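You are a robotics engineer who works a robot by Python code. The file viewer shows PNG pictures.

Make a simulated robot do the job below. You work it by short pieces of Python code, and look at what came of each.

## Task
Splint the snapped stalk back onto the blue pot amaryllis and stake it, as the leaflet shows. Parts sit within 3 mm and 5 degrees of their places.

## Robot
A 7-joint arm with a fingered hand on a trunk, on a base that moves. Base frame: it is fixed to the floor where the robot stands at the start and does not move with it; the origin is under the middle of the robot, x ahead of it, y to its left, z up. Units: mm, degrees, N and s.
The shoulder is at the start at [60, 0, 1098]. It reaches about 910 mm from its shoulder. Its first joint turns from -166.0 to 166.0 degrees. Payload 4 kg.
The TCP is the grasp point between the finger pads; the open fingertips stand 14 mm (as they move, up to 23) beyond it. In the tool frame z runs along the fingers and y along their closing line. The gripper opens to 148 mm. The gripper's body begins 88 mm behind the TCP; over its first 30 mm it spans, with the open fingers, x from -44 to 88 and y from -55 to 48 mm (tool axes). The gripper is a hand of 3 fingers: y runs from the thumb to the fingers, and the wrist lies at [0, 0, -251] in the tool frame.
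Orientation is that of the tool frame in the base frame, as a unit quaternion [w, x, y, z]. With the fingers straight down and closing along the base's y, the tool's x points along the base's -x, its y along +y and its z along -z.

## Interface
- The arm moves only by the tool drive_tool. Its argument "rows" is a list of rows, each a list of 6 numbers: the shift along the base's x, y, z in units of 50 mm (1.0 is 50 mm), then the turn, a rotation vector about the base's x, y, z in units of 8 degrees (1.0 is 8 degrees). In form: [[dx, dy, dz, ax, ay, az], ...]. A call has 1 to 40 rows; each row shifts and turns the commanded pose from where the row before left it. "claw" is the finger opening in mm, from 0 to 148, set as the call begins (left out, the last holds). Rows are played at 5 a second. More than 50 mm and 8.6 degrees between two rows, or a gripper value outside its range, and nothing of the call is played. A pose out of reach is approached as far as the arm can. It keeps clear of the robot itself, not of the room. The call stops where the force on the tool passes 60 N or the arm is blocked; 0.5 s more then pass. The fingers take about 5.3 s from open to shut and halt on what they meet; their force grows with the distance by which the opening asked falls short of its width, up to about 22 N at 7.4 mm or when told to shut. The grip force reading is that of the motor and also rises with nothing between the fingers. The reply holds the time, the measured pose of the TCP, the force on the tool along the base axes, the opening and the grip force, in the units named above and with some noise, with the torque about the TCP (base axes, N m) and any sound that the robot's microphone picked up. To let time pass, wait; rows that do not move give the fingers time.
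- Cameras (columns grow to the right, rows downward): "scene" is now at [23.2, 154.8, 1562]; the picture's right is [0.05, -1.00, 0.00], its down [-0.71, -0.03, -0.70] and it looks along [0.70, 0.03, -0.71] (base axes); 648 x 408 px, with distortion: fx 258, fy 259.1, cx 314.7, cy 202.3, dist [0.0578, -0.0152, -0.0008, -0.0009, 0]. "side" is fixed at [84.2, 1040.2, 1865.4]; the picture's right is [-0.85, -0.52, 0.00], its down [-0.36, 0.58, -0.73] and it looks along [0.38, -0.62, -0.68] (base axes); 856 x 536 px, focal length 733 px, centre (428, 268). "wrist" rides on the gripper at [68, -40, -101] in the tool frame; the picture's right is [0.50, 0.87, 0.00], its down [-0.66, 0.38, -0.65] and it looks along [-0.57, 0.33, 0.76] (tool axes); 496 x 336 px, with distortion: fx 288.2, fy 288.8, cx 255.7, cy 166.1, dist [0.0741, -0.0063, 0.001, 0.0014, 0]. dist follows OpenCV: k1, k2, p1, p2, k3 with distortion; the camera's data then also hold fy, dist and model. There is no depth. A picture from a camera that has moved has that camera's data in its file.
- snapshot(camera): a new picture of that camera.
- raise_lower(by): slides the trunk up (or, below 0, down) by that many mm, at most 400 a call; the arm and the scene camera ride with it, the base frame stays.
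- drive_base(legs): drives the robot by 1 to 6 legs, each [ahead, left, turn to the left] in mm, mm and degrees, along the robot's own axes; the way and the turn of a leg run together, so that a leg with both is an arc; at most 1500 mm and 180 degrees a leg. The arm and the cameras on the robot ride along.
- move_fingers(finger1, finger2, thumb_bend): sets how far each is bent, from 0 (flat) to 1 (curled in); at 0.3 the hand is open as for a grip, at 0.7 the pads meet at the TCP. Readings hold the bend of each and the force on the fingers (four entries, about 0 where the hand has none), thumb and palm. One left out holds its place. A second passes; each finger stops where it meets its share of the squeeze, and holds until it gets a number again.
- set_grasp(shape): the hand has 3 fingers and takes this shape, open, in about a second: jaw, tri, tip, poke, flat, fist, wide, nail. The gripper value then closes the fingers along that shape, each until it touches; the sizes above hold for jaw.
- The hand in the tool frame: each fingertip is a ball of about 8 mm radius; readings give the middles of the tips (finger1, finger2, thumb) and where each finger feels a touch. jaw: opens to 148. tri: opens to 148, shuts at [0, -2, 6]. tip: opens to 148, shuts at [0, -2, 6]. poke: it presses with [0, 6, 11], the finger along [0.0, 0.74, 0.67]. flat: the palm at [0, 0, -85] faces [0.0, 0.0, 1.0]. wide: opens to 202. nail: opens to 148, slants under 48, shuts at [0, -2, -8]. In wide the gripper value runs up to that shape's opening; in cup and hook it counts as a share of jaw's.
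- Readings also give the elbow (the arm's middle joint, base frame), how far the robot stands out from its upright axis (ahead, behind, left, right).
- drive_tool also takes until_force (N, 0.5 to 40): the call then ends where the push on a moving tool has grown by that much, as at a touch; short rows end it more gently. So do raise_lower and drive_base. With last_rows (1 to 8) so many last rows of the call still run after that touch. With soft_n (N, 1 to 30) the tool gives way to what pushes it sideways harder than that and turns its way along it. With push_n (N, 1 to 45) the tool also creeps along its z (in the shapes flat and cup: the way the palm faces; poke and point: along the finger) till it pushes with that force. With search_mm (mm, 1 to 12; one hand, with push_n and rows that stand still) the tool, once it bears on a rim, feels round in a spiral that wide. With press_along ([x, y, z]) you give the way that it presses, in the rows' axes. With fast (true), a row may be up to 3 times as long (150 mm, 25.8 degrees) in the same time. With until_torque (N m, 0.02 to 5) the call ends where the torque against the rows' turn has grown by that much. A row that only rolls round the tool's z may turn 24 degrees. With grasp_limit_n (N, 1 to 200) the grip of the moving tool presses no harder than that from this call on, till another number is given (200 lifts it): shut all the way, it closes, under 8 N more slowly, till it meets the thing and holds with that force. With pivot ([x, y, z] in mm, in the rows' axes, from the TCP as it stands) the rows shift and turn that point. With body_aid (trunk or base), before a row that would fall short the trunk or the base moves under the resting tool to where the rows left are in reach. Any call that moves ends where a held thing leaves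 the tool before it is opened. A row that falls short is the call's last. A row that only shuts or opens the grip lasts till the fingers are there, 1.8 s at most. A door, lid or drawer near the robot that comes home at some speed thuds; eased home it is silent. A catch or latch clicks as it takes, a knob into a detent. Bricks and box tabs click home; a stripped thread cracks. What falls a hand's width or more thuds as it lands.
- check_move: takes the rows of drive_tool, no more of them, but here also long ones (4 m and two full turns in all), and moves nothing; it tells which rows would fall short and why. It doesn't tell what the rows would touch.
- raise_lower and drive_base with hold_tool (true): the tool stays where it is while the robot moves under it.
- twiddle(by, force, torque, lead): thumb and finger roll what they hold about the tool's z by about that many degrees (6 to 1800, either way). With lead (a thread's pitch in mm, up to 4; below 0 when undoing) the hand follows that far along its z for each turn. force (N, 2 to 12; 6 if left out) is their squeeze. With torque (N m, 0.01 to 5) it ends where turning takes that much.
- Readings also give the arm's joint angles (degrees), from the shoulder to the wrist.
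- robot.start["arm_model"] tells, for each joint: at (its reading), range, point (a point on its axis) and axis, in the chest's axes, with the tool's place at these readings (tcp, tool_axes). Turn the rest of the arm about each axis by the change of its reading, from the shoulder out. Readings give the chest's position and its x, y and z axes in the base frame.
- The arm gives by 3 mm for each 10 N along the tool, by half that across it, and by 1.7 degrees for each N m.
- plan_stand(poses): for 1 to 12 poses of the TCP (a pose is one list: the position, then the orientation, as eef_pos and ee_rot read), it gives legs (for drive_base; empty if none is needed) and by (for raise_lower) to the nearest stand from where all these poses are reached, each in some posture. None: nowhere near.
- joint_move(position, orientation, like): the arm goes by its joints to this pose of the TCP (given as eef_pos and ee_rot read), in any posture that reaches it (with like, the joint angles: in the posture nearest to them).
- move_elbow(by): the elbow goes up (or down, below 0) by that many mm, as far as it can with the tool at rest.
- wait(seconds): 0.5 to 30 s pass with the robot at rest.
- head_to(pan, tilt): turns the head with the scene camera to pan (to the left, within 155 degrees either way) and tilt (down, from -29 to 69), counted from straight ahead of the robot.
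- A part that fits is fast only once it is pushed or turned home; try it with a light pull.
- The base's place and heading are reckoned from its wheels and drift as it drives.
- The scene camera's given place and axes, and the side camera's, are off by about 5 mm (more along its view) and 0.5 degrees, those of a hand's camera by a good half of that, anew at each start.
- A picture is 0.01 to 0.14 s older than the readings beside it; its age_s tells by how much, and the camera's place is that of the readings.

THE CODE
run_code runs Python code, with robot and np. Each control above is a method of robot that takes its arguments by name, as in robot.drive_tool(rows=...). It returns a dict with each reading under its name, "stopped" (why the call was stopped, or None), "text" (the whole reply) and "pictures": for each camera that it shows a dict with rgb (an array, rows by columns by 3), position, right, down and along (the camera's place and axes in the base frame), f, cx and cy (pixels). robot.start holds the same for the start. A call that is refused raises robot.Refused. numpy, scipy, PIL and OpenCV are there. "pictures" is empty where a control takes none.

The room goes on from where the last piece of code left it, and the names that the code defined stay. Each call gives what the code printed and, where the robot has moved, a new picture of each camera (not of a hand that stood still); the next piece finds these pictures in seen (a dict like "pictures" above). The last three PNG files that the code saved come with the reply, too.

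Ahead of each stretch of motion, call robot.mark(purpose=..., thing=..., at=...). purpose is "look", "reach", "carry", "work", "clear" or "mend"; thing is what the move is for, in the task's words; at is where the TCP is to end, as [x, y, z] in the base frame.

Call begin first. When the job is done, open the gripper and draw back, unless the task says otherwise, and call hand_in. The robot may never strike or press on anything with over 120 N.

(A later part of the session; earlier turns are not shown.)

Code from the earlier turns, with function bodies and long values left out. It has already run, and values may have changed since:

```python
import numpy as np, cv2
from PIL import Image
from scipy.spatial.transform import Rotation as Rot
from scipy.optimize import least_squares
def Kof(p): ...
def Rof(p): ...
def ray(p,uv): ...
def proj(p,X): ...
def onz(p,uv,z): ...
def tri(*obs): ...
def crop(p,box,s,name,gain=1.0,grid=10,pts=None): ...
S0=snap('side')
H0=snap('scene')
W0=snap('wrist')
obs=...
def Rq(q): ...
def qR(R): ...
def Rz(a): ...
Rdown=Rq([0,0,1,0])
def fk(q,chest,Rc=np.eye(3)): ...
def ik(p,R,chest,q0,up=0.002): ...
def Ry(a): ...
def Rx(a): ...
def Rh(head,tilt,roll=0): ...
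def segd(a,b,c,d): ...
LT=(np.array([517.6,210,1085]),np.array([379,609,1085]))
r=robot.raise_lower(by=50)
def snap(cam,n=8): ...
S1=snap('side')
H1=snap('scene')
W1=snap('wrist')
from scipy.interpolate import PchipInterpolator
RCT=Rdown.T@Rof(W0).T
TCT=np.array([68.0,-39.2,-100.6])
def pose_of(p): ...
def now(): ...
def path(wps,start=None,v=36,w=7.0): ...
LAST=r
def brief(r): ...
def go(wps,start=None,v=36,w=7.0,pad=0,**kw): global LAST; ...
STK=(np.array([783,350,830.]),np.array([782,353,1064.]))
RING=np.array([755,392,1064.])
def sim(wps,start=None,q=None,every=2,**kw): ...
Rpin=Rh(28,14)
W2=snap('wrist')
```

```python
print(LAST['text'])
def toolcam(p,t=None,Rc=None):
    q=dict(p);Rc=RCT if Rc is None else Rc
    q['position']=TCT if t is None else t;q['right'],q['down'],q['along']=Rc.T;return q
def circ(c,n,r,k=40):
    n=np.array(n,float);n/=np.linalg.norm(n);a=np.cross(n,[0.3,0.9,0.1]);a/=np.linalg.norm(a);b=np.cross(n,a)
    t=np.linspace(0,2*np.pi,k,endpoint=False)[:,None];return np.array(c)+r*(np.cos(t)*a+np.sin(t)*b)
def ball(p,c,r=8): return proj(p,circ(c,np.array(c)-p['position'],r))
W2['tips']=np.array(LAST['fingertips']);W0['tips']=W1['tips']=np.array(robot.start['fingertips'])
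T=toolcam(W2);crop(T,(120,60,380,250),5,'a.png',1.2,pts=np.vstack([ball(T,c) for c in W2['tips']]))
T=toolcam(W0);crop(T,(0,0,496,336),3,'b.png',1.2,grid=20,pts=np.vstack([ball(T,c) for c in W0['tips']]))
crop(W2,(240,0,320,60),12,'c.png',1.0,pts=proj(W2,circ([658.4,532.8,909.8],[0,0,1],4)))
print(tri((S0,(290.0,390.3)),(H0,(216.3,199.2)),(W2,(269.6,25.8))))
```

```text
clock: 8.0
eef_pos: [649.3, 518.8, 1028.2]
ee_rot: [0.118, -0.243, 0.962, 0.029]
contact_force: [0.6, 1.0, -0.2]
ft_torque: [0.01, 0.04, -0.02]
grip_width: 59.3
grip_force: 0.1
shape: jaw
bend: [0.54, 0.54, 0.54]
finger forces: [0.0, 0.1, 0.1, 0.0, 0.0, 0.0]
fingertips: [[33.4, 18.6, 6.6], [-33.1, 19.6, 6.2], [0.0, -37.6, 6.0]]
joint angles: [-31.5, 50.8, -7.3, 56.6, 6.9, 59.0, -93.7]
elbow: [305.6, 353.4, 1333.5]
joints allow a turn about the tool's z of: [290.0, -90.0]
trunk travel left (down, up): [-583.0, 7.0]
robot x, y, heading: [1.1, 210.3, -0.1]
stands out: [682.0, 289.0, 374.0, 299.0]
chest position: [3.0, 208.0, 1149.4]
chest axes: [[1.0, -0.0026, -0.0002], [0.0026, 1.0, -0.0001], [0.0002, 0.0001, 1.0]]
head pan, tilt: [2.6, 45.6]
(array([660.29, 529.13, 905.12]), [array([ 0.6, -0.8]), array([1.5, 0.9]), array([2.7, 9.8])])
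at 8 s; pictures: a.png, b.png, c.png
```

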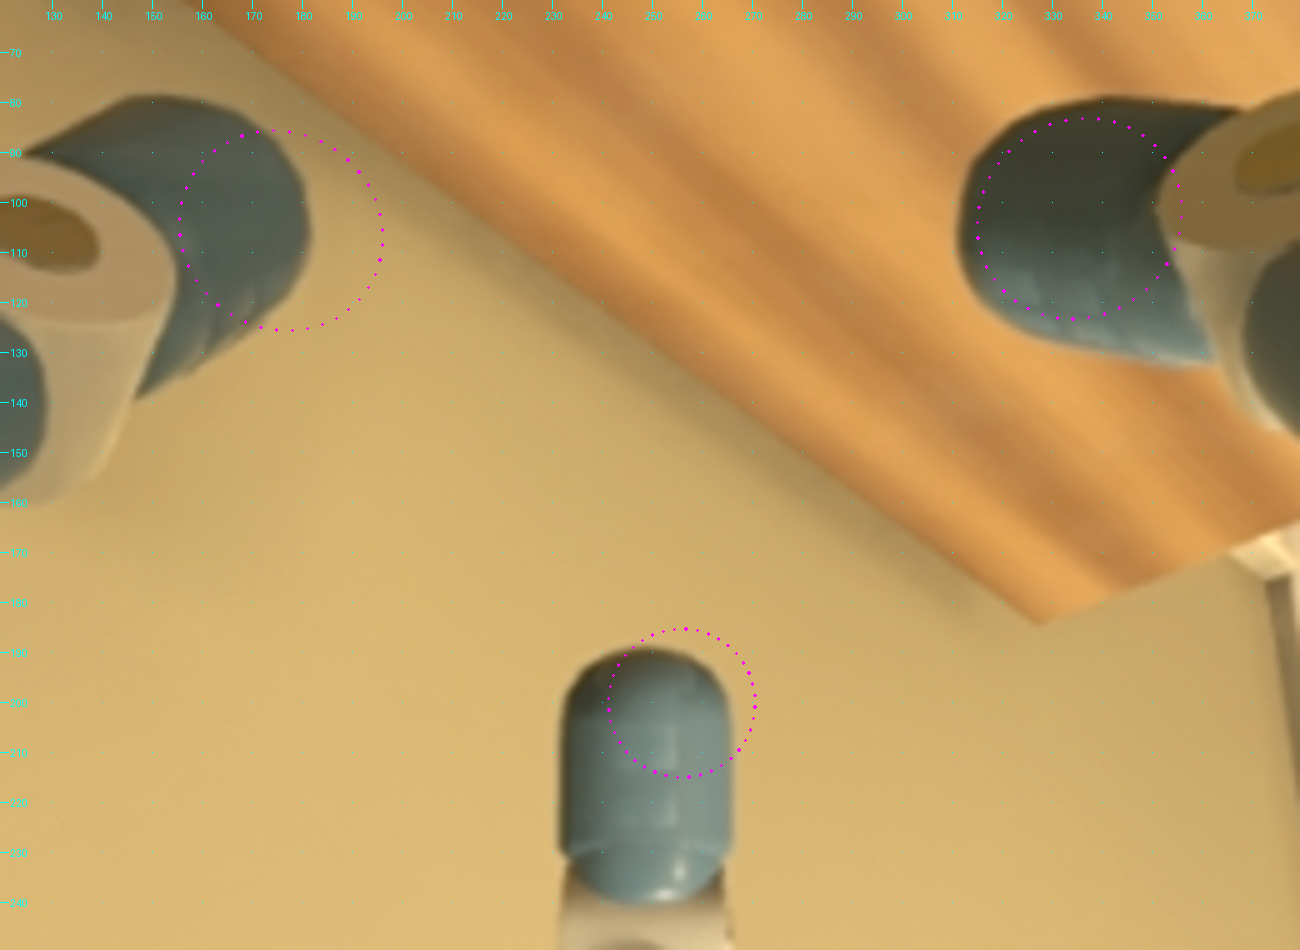

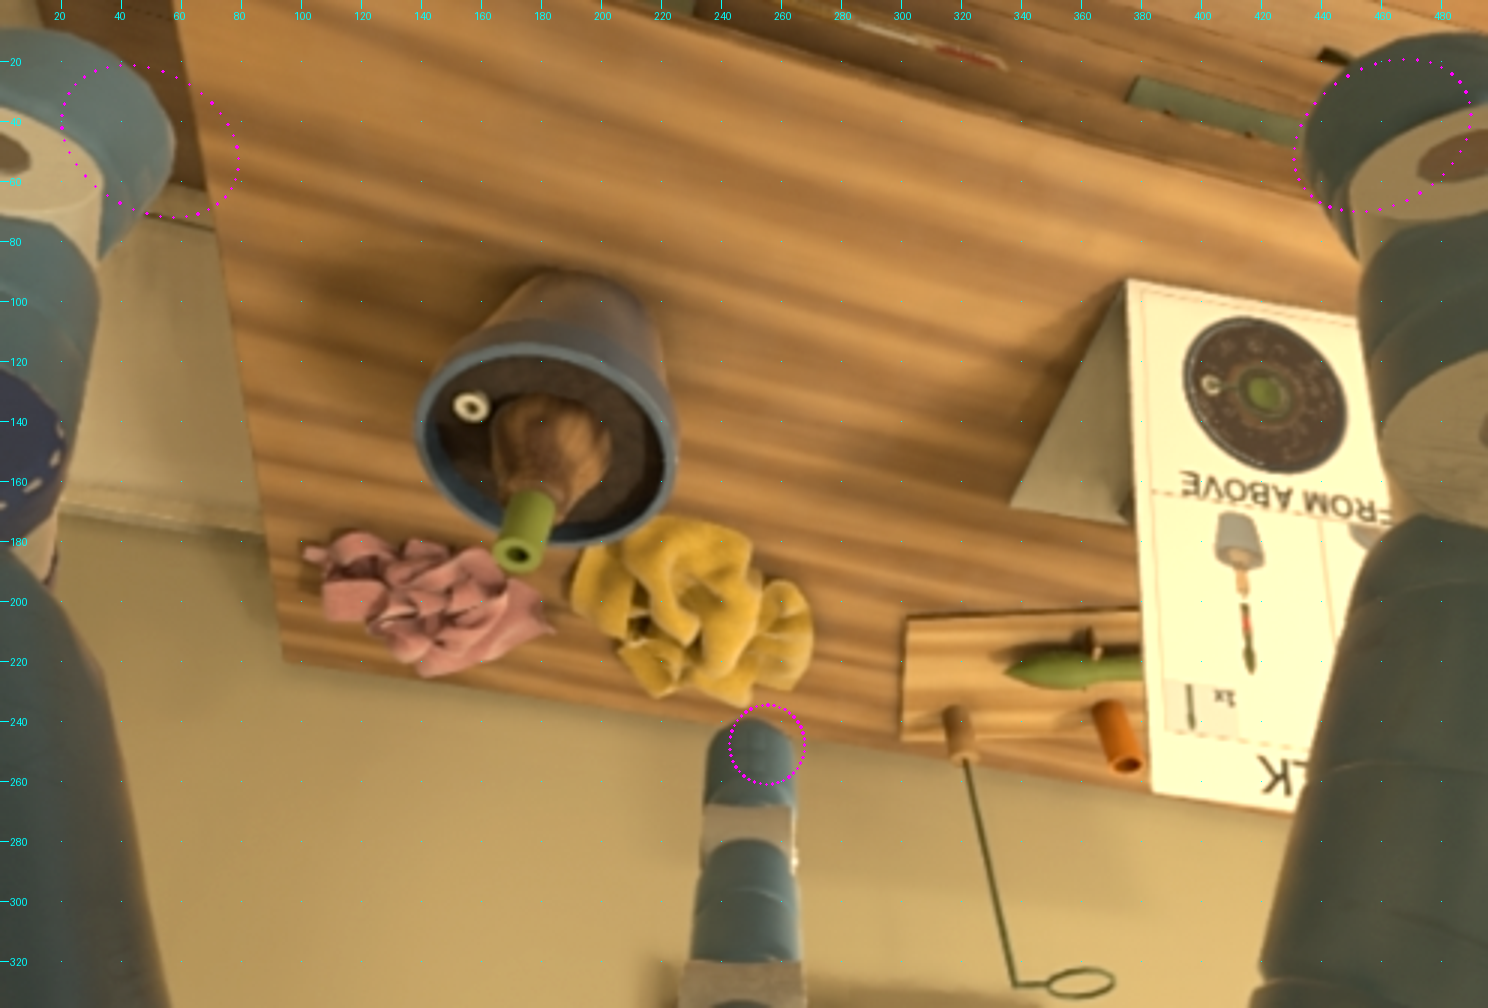

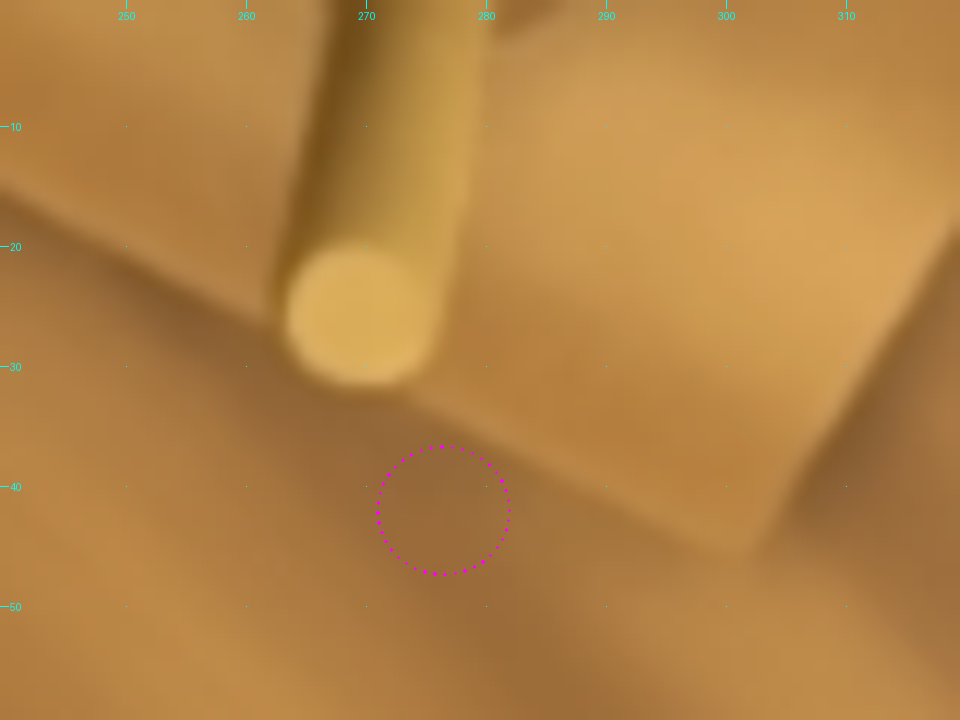

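```python
S2=snap('side');H2=snap('scene')
crop(W1,(215,145,435,336),6,'a.png',1.2)
crop(H2,(180,30,570,390),4,'b.png',1.1,grid=20)
crop(S2,(230,250,380,450),6,'c.png',1.2)
```

```text
at 8 s; pictures: a.png, b.png, c.png
```

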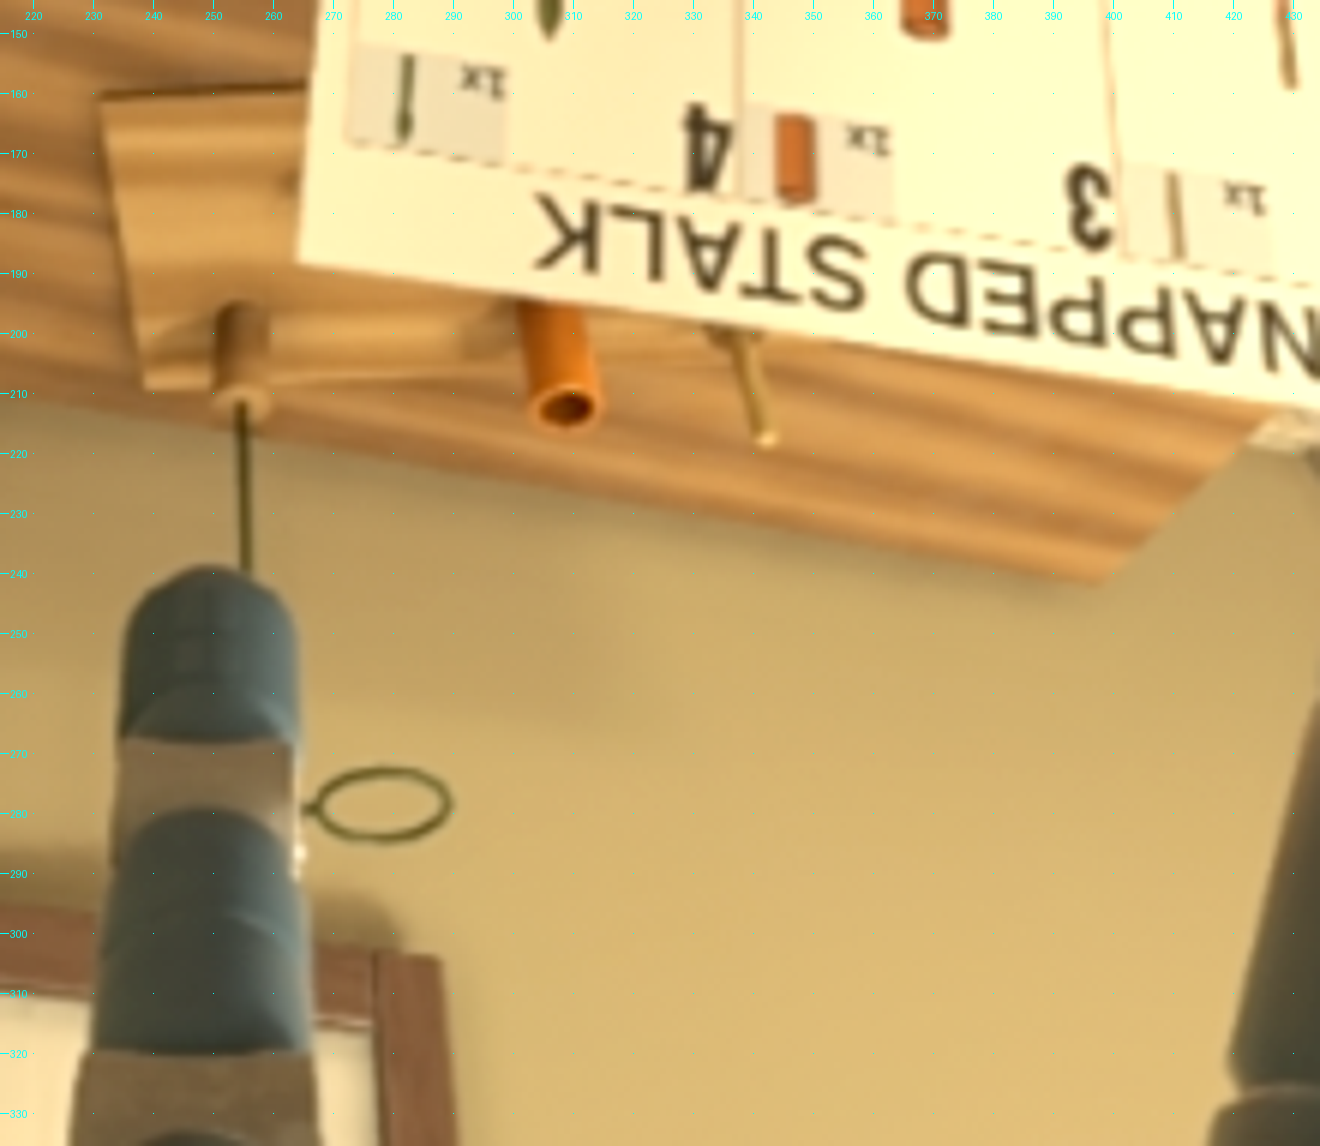

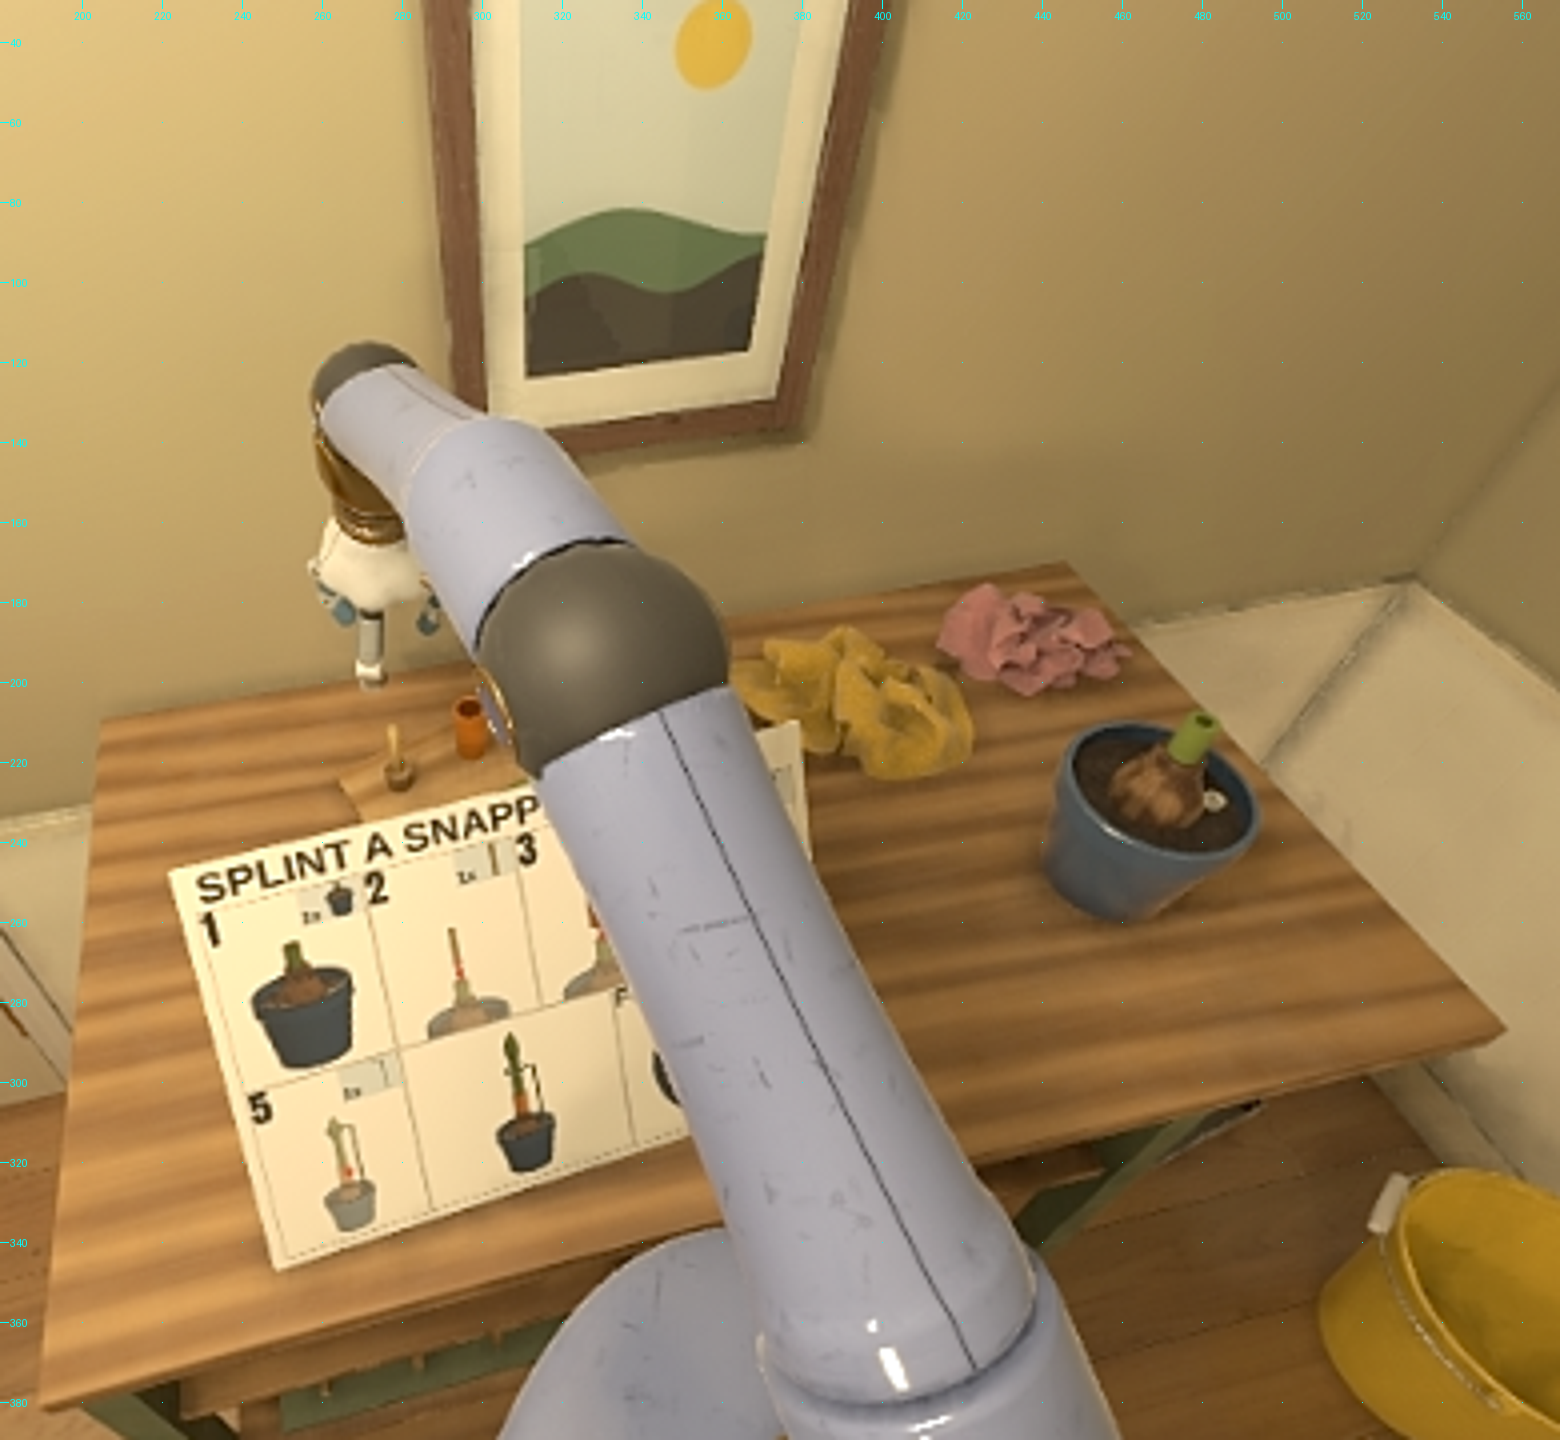

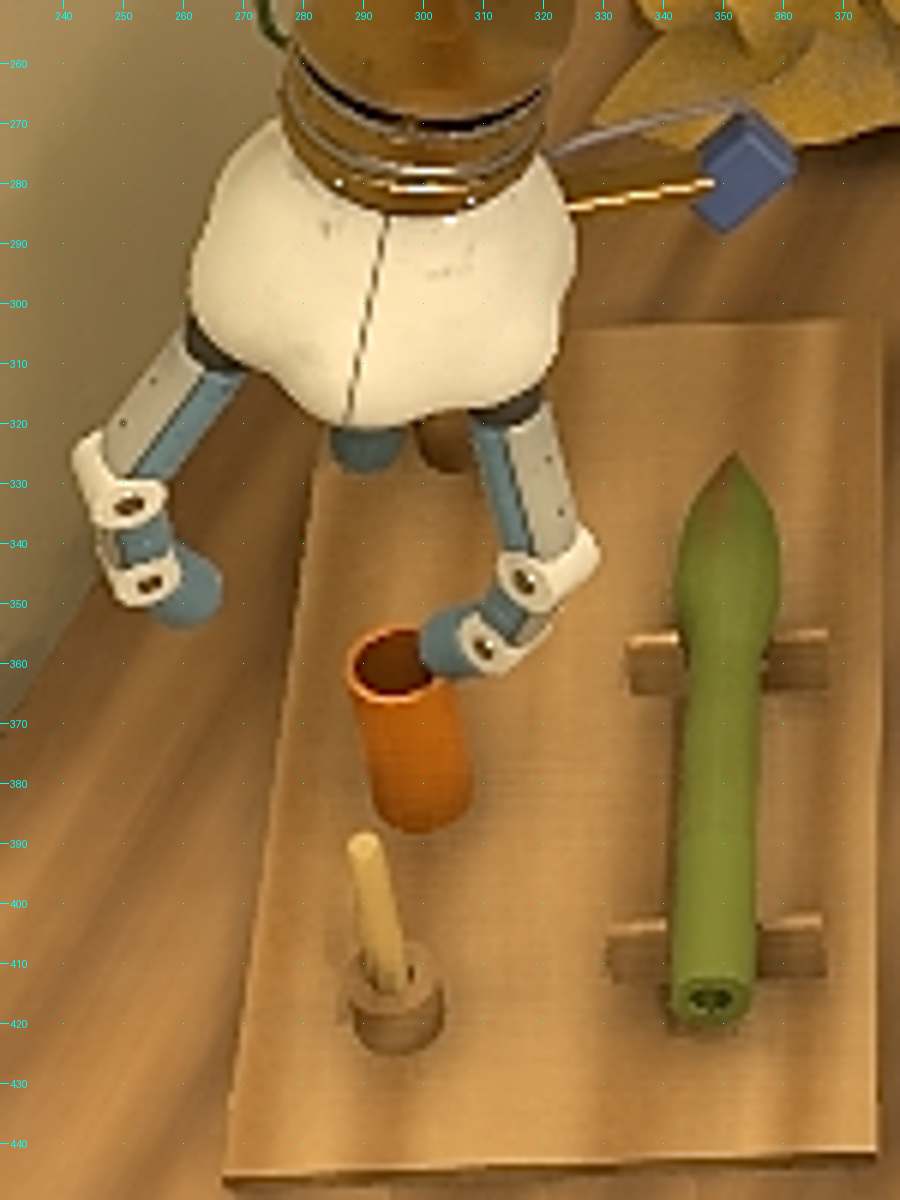

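```python
from scipy.ndimage import map_coordinates,gaussian_filter1d
def samp(p,uv):
    uv=np.asarray(uv,float);a=p.get('rgbf',p['rgb'].astype(float))
    return np.stack([map_coordinates(a[...,c],[uv[...,1],uv[...,0]],order=1,mode='nearest') for c in range(3)],-1)
def edge(p,uv,n,L=3,wt=None):
    n=np.array(n,float);n/=np.linalg.norm(n);s=np.arange(-L-2,L+2.01,0.1)
    c=samp(p,np.array(uv)+s[:,None]*n);g=gaussian_filter1d(c,6,axis=0,order=1)*10
    g=np.linalg.norm(g,axis=1) if wt is None else g@np.array(wt,float)
    i=np.argmax(g[20:-20])+20
    return np.array(uv)+s[i]*n,(g[i] if 20<i<len(s)-21 else 0)
def arc(p,c,r,a0,a1,k=8,L=4):
    return np.array([edge(p,np.array(c)+r*np.array([np.cos(a),np.sin(a)]),[np.cos(a),np.sin(a)],L)[0] for a in np.radians(np.linspace(a0,a1,k))])
PIC={'S0':S0,'S1':S1,'S2':S2,'H0':H0,'H1':H1,'H2':H2,'W0':W0,'W1':W1,'W2':W2}
OB=[]
for k,o in obs.items():
    for p,uv in o: OB.append((k,[n for n in PIC if PIC[n] is p][0],uv,0.4 if k in('stump','socket','ring','sleeve','pin','stakehold') else 0.7))
OB+=[('pin','W1',(342.2,217.4),.4),('sleeve','W1',(308.7,212.2),.3),('ring','W1',(278.3,278.5),.3),('stakehold','W1',(254.6,211.3),.4),('trayA','W1',(231.2,161.3),.6),('trayB','W1',(238.4,209.4),.6),('leafTR','W1',(263.9,188.1),.5),('tabFL','W1',(397.7,241.7),.7),
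('pin','H1',(277.3,211.2),.4),('sleeve','H1',(296.7,206.4),.3),('ring','H1',(316.6,162.2),.3),('stakehold','H1',(326.9,195.2),.4),('staketop','H1',(327.8,157.4),.6),('trayD','H1',(263.8,224.3),.7),('budtip','H1',(333.5,216.8),.7),
('stump','H2',(480.3,209.4),.4),('socket','H2',(482.9,229.1),.4),('tabFR','H2',(445.7,169.7),.6),('tabNR','H2',(556,286.6),.6),('tabFL','H2',(204.6,209.2),.6),('leafTL','H2',(221.4,247.1),.6),('leafTR','H2',(379.2,209.3),.6),('picBL','H2',(310.8,123.9),.5),('picBR','H2',(366.5,116.9),.5),
('pin','W2',(269.5,25.7),.3),('trayD','W2',(301.7,46),.6),('tabFL','W2',(327.6,184.5),.6),('trayD','S0',(266.4,445.3),.5),('trayC','S0',(375.5,441.2),.5)]
# silhouettes of fingertip balls: (picture, pose picture, opening key, finger, points)
SIL=[('W2','W2','60',2,arc(W2,(157,103),24.5,-100,30)),('W2','W2','60',0,arc(W2,(336,104),25,110,260)),('W2','W2','60',1,arc(W2,(248.7,206),17.3,180,360)),
('W0','W0','148',1,arc(W0,(249.3,253),14.5,180,360)),
('W0','W0','148',2,np.array([edge(W0,a,b)[0] for a,b in [((25,11),(.3,-1)),((40,18),(.6,-.8)),((52,31),(.9,-.5)),((57.5,47),(1,0)),((54,60),(.9,.4))]])),
('W0','W0','148',0,np.array([edge(W0,a,b)[0] for a,b in [((470,12),(-.3,-1)),((453,18),(-.6,-.8)),((440,31),(-.9,-.5)),((434,48),(-1,0)),((437,63),(-.9,.4))]])),
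('S1','W1','148',1,arc(S1,(561.3,124.3),5.8,20,180,6,1.5)),('S1','W1','148',0,arc(S1,(654.7,152.5),6.7,0,180,6,1.5)),('S1','W1','148',2,arc(S1,(636,100.3),5.7,0,180,6,1.5)),
('S2','W2','60',1,arc(S2,(260.3,348),6,-50,120,6,1.5)),('S2','W2','60',0,arc(S2,(305.5,356.3),6,90,250,6,1.5)),('S2','W2','60',2,arc(S2,(290.3,322.5),5.8,0,180,6,1.5))]
def rv(a): return Rot.from_rotvec(np.radians(a)).as_matrix()
def mk(p,pos,Rc):
    q=dict(p);q['position']=pos;q['right'],q['down'],q['along']=Rc.T;return q
def fproj(p,pos,Rc,X):
    c=(np.atleast_2d(X)-pos)@Rc;x=c[:,0]/c[:,2];y=c[:,1]/c[:,2];k1,k2,p1,p2,k3=p.get('dist',np.zeros(5));r2=x*x+y*y;f=1+k1*r2+k2*r2*r2
    return np.c_[p['f']*(x*f+2*p1*x*y+p2*(r2+2*x*x))+p['cx'],p.get('fy',p['f'])*(y*f+p1*(r2+2*y*y)+2*p2*x*y)+p['cy']]
def crays(p,uv):
    x=cv2.undistortPoints(np.array(uv,float).reshape(-1,1,2),Kof(p),np.array(p.get('dist',np.zeros(5)),float))[:,0];d=np.c_[x,np.ones(len(x))];return d/np.linalg.norm(d,axis=1)[:,None]
CAL={}
def BA(verbose=True):
    global CAL
    spec={'wt':[3,3,3.],'wr':[.35]*3,'st':[6,6,6.],'sr':[.6]*3,'ht':[6,6,6.],'hr':[.6]*3,'old':[4,4,.4],'rb':[1.]}
    for k in set(s[2] for s in SIL): spec['o'+k]=[1.5,1.5]
    for n in PIC:
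        if n[0]=='W': spec['e'+n]=[.5,.5,.5,.08,.08,.08]
    lms=sorted(set(o[0] for o in OB));lms=[l for l in lms if sum(o[0]==l for o in OB)>1]
    sl={};x0=[];i=0
    for k,v in spec.items(): sl[k]=slice(i,i+len(v));i+=len(v);x0+=list(CAL.get(k,np.zeros(len(v))))
    npri=i;sig=np.concatenate(list(spec.values()))
    for l in lms: sl[l]=slice(i,i+3);i+=3;x0+=list(CAL[l] if l in CAL else tri(*[(PIC[o[1]],o[2]) for o in OB if o[0]==l])[0])
    base={n:(pose_of(p) if n[0]=='W' else (p['position'],Rof(p).T)) for n,p in PIC.items()}
    sr=[crays(PIC[s[0]],s[4]) for s in SIL]
    def cams(x):
        C={};T={};wr=rv(x[sl['wr']])@RCT;dR={k:rv(x[sl[k+'r']]) for k in 'sh'}
        for n,(p,R) in base.items():
            if n[0]=='W':
                e=x[sl['e'+n]];p=p+e[:3];R=rv(e[3:])@R;T[n]=(p,R);C[n]=(p+R@(TCT+x[sl['wt']]),R@wr)
            else:
                k=n[0].lower();C[n]=(p+x[sl[k+'t']],dR[k]@R)
            if n in('W0','H0'):
                o=x[sl['old']];Z=Rz(o[2]);C[n]=(Z@C[n][0]+[o[0],o[1],0],Z@C[n][1])
                if n=='W0':T[n]=(Z@T[n][0]+[o[0],o[1],0],Z@T[n][1])
        return C,T
    def f(x,show=False):
        C,T=cams(x);res=[x[:npri]/sig]
        for l,n,uv,s in OB:
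            if l not in lms: continue
            e=fproj(PIC[n],*C[n],x[sl[l]])[0]-uv;res.append(e/s)
            if show and np.abs(e).max()>0.8: print('res',l,n,e)
        for (n,w,k,fi,pts),d in zip(SIL,sr):
            c=PIC[w]['tips'][fi];o=x[sl['o'+k]];c=c+o[0]*np.r_[c[:2]/np.linalg.norm(c[:2]),0]+[0,0,o[1]]
            c=(T[w][0]+T[w][1]@c-C[n][0])@C[n][1];e=np.linalg.norm(np.cross(d,c),axis=1)-9.3-x[sl['rb']];res.append(e/(0.4 if n[0]=='W' else 1.0))
            if show and np.abs(e).max()>0.8: print('sil',n,fi,e)
        for grp in (['trayA','trayB','trayC','trayD'],['tabFR','tabNR','tabFL']):
            z=np.array([x[sl[g]][2] for g in grp if g in lms]);res.append((z-z.mean())/0.5)
        return np.concatenate(res)
    s=least_squares(f,np.array(x0),loss='soft_l1',f_scale=1.5,max_nfev=30);f(s.x,True)
    CAL={k:s.x[v] for k,v in sl.items()};sd=np.sqrt(np.diag(np.linalg.inv(s.jac.T@s.jac)))
    for k,v in sl.items():
        if verbose is True or k in verbose: print(k,CAL[k],'+-',sd[v])
def cal(p,kind):
    if kind=='W':
        t,R=pose_of(p);return mk(p,t+R@(TCT+CAL['wt']),R@rv(CAL['wr'])@RCT)
    if kind=='T': return mk(p,TCT+CAL['wt'],rv(CAL['wr'])@RCT)
    k=kind.lower();return mk(p,p['position']+CAL[k+'t'],rv(CAL[k+'r'])@Rof(p).T)
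BA()
```

```text
res trayD H1 [-0.68 -1.47]
sil W0 1 [-0.35 -0.25 -0.48  2.22 -0.26 -0.11  0.53 -0.17]
sil S1 2 [-0.81 -0.28 -0.17 -0.   -0.27  0.  ]
sil S2 1 [ 0.49  0.94  0.68 -0.18  0.6   0.31]
sil S2 0 [ 0.72  0.03  1.01  0.68  0.04 -0.54]
sil S2 2 [-0.13  0.19 -0.98 -0.65  0.01 -0.12]
wt [-0.75  4.65  7.01] +- [0.42 0.29 1.23]
wr [ 0.06 -0.47 -0.23] +- [0.12 0.12 0.07]
st [-2.42 -6.19 -3.19] +- [3.13 2.78 2.58]
sr [-0.02 -0.21 -0.22] +- [0.14 0.13 0.14]
ht [-1.76  0.76 -3.53] +- [2.02 2.47 2.65]
hr [ 0.03  0.09 -0.33] +- [0.13 0.19 0.14]
old [-0.09 -1.91 -0.18] +- [0.99 1.62 0.11]
rb [-0.26] +- [0.13]
o148 [ 0.25 -0.72] +- [0.38 1.1 ]
o60 [ 1.32 -0.52] +- [0.26 1.1 ]
eW0 [-0.02 -0.15 -0.04 -0.03  0.04 -0.05] +- [0.48 0.49 0.47 0.07 0.07 0.08]
eW1 [0.02 0.08 0.05 0.03 0.02 0.04] +- [0.47 0.48 0.46 0.07 0.07 0.07]
eW2 [ 0.03  0.09  0.03  0.01 -0.02 -0.  ] +- [0.48 0.49 0.48 0.08 0.08 0.08]
budtip [687.92 316.34 853.45] +- [1.74 1.41 2.34]
leafBR [372.21 156.19 827.6 ] +- [1.37 1.45 2.27]
leafTL [ 378.13  601.78 1083.96] +- [1.17 1.24 2.05]
leafTR [ 512.91  205.27 1086.45] +- [1.05 0.82 1.63]
picBL [ 862.81  408.87 1143.58] +- [2.26 1.41 2.17]
picBR [ 916.06  208.04 1145.43] +- [2.75 1.84 2.41]
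pin [656.75 524.33 908.41] +- [0.77 0.68 1.62]
ring [ 750.39  384.22 1063.44] +- [1.01 0.76 1.46]
sleeve [701.77 457.65 888.49] +- [1.14 0.88 1.75]
socket [ 582.97 -164.7   932.55] +- [2.32 1.35 2.82]
stakehold [779.1  341.89 878.8 ] +- [1.41 0.97 1.86]
staketop [ 777.08  345.24 1064.72] +- [1.53 1.15 1.76]
stump [ 584.17 -117.65 1021.67] +- [1.49 1.16 1.83]
sun [ 899.92  270.67 1387.32] +- [2.47 1.95 1.89]
tabFL [735.79 842.95 819.99] +- [2.1  3.52 3.05]
tabFR [1030.72 -225.17  820.07] +- [3.9  2.36 3.06]
tabNR [ 451.16 -380.86  820.  ] +- [2.53 3.32 3.09]
trayA [696.08 225.57 828.68] +- [1.65 1.32 1.92]
trayB [846.27 325.62 828.75] +- [1.96 1.42 1.93]
trayD [666.06 589.53 828.53] +- [1.03 0.92 1.88]
at 8 s; pictures: none, as the robot has not moved
```

```python
go([([655.5,523.6,945],Rpin)],claw=34,v=25,pad=1)
def shot(i,n=8,cams='WSH'):
    for k,c in [('W','wrist'),('S','side'),('H','scene')]:
        if k in cams:
            p=snap(c,n);p['tips']=np.array(LAST['fingertips']);p['eef']=np.array(LAST['eef_pos']);p['q']=LAST['ee_rot'];globals()[k+str(i)]=p
shot(3)
c=cal(W3,'W');crop(c,(130,0,400,220),5,'a.png',1.1,pts=np.vstack([proj(c,circ(CAL['pin'],[0,0,1],4.4)),proj(c,CAL['trayD']),proj(c,CAL['tabFL'])]))
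crop(S3,(230,330,380,450),8,'c.png',1.2)
```

```text
stop: None
  clock 9.8;  eef_pos [654.2, 526.0, 945.5];  contact_force [0.3, -0.2, -0.6];  ft_torque [0.03, 0.01, 0.0];  grip_width 34.3;  grip_force 0.1;  bend [0.61, 0.61, 0.6];  finger forces [0.1, 0.0, 0.0, 0.0, 0.0, 0.1];  fingertips [[22.3, 13.1, 6.2], [-22.2, 11.6, 5.9], [-0.2, -25.1, 6.1]];  joint angles [-31.3, 57.3, -6.0, 59.4, 6.8, 49.1, -93.1];  elbow [323.2, 361.0, 1299.9];  joints allow a turn about the tool's z of [290.0, -100.0];  chest position [3.0, 208.1, 1149.4];
now [654.74 524.66 945.28] err [-0.76  1.06  0.28] [ 0.33 -0.27 -0.3 ]
at 10 s; pictures: scene, wrist, side, a.png, c.png
```

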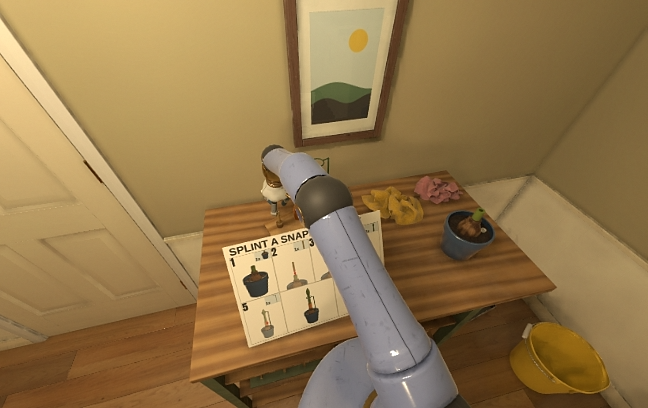

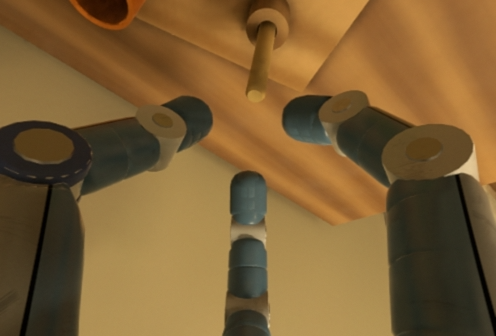

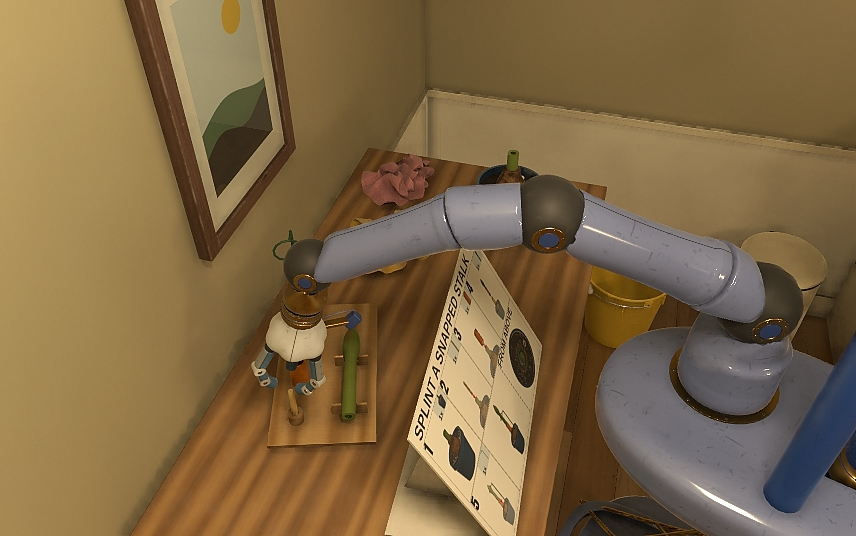

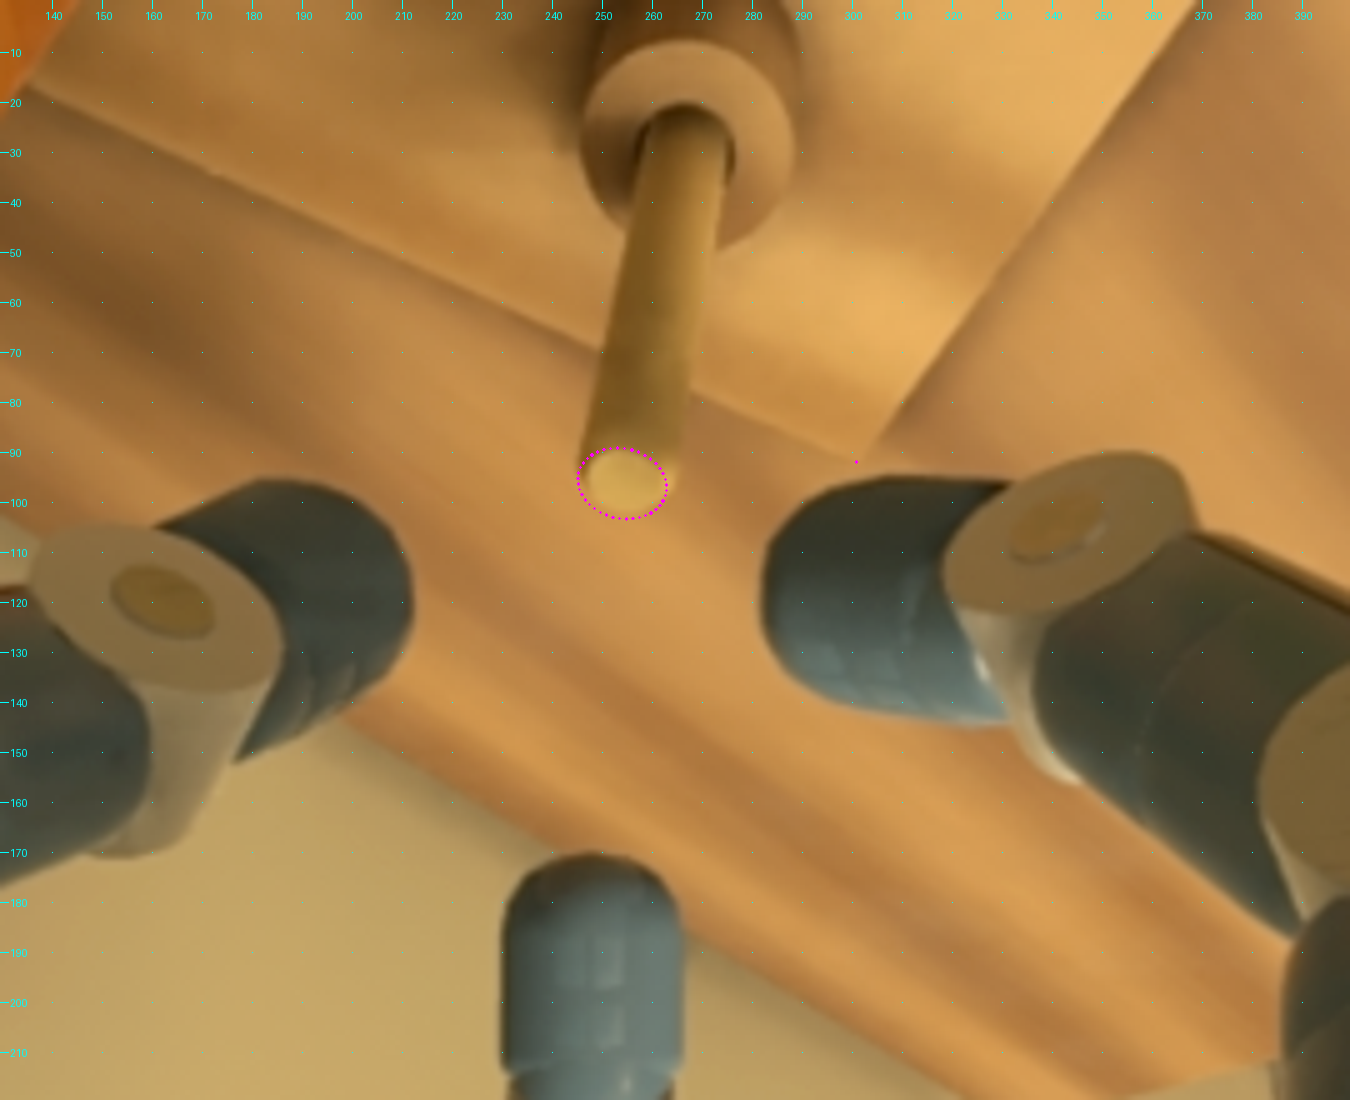

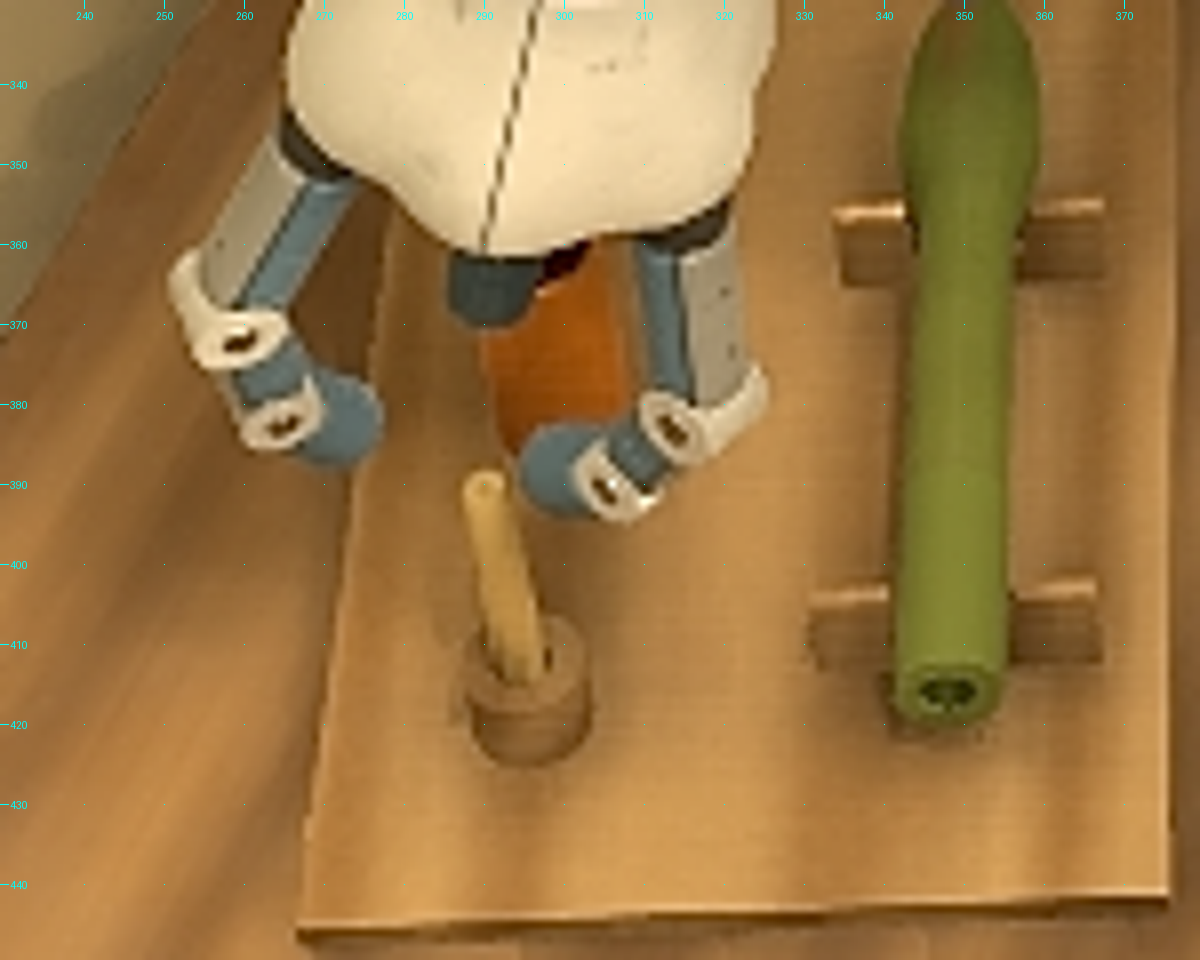

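```python
PIC.update(W3=W3,S3=S3)
OB+=[('pin','W3',(255.0,96.2),.3),('trayD','W3',(301.2,92.3),.6),('tabFL','W3',(333,224.5),1.0),('pinhold','W3',(266.8,28.6),.6),('pinhold','S0',(294.7,412.4),.5)]
SIL+=[('W3','W3','34',2,arc(W3,(187,119.5),24.7,-100,30,8,2)),('W3','W3','34',0,arc(W3,(306.5,118.5),24.7,110,260,8,2)),('W3','W3','34',1,arc(W3,(248.2,188),18.2,180,360,8,2)),
('S3','W3','34',1,arc(S3,(271.5,381.8),5.8,-80,100,6,1.5)),('S3','W3','34',0,arc(S3,(300,388.2),5.8,90,270,6,1.5)),('S3','W3','34',2,arc(S3,(291,364.7),5.7,0,180,6,1.5))]
BA(['wt','wr','pin','pinhold','sleeve','trayD','stump','socket'])
print(np.diff(crays(W3,[(250,66),(269.3,69)]),axis=0))
```

```text
res trayD H1 [-0.71 -1.48]
sil W0 1 [-0.29 -0.15 -0.38  2.3  -0.21 -0.13  0.44 -0.31]
sil S1 2 [-0.83 -0.25 -0.12  0.04 -0.27 -0.05]
sil S2 0 [ 0.84  0.14  1.09  0.68 -0.03 -0.67]
sil S2 2 [-0.26  0.16 -0.91 -0.51  0.13 -0.07]
sil W3 1 [-1.2  -0.87 -0.57 -0.49  0.04  0.79  1.08  1.11]
sil S3 1 [-1.42 -0.22  0.21  0.76  1.94 -1.23]
sil S3 0 [-1.66  0.19  2.77  0.32  0.57 -0.04]
sil S3 2 [ 2.69 -0.37 -0.42 -0.69 -0.17 -0.61]
wt [-0.94  4.72  7.24] +- [0.39 0.26 1.03]
wr [ 0.05 -0.41 -0.18] +- [0.11 0.11 0.07]
pin [656.87 524.8  907.58] +- [0.57 0.56 1.19]
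pinhold [657.28 524.14 846.2 ] +- [0.78 0.69 1.62]
sleeve [701.98 458.03 887.59] +- [0.98 0.78 1.41]
socket [ 583.02 -164.86  931.35] +- [2.27 1.27 2.64]
stump [ 584.34 -117.78 1020.6 ] +- [1.43 1.1  1.59]
trayD [666.27 590.2  827.69] +- [0.75 0.77 1.41]
[[0.06 0.01 0.  ]]
at 10 s; pictures: none, as the robot has not moved
```

```python
G=np.array([657,524.6,893.5]);tp=G-6*Rpin[:,2]
robot.mark(purpose='reach',thing='splint pin',at=tp.tolist())
go([(tp,Rpin)],claw=24,v=18,pad=1)
shot(4,cams='W')
p,R=now();print('pin in tool',R.T@(G-p))
e=G-(p+6*R[:,2])
if np.linalg.norm(e[:2])<2.5:
    LAST=robot.drive_tool(rows=[[e[0]/50,e[1]/50,0,0,0,0]]+[[0]*6]*7,claw=0,grasp_limit_n=16);brief(LAST)
shot(5);print(now())
crop(W4,(130,30,400,250),4,'a.png',1.1,pts=proj(cal(W4,'W'),circ(CAL['pin'],[0,0,1],4.4)))
crop(W5,(130,30,400,250),4,'b.png',1.1,pts=proj(cal(W5,'W'),circ(CAL['pin'],[0,0,1],4.4)))
```

```text
stop: None
  clock 11.3;  eef_pos [656.4, 524.4, 900.0];  contact_force [0.3, 0.5, 0.0];  ft_torque [0.0, -0.02, -0.02];  grip_width 24.6;  grip_force 0.1;  bend [0.64, 0.64, 0.63];  finger forces [0.0, 0.0, 0.0, 0.0, 0.1, 0.0];  fingertips [[17.1, 9.9, 6.6], [-17.3, 10.6, 6.1], [-0.6, -20.0, 6.4]];  joint angles [-30.8, 61.8, -5.3, 58.7, 6.3, 46.0, -93.5];  elbow [336.4, 363.1, 1276.9];  joints allow a turn about the tool's z of [290.0, -100.0];  chest position [3.1, 208.0, 1149.4];
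now [654.07 524.03 900.28] err [-1.65  0.11  0.96] [-0.24  0.31  0.25]
pin in tool [-1.18 -0.88  7.26]
stop: None
  clock 13.4;  eef_pos [656.6, 525.0, 899.2];  contact_force [-0.4, 0.5, 0.8];  mean force [-0.22, -0.08, 0.05];  ft_torque [-0.05, 0.05, 0.0];  grip_width 7.6;  grip_force 13.2;  bend [0.7, 0.69, 0.67];  finger forces [11.2, 10.9, 0.0, 0.0, 11.5, 0.0];  fingertips [[8.6, 4.6, 5.1], [-9.3, 5.2, 5.2], [0.1, -11.2, 5.0]];  touch [[4.2, 2.3, 7.4], [-5.3, 1.9, 4.1], [-0.7, -6.2, 6.1]];  joint angles [-30.7, 62.2, -5.2, 57.8, 6.3, 46.5, -93.5];  elbow [336.7, 364.8, 1272.7];  joints allow a turn about the tool's z of [290.0, -100.0];  chest position [2.9, 208.0, 1149.4];
(array([657.71, 523.78, 900.51]), array([[-0.86, -0.47,  0.21],
       [-0.46,  0.88,  0.11],
       [-0.23, -0.  , -0.97]]))
at 13 s; pictures: scene, wrist, side, a.png, b.png
```

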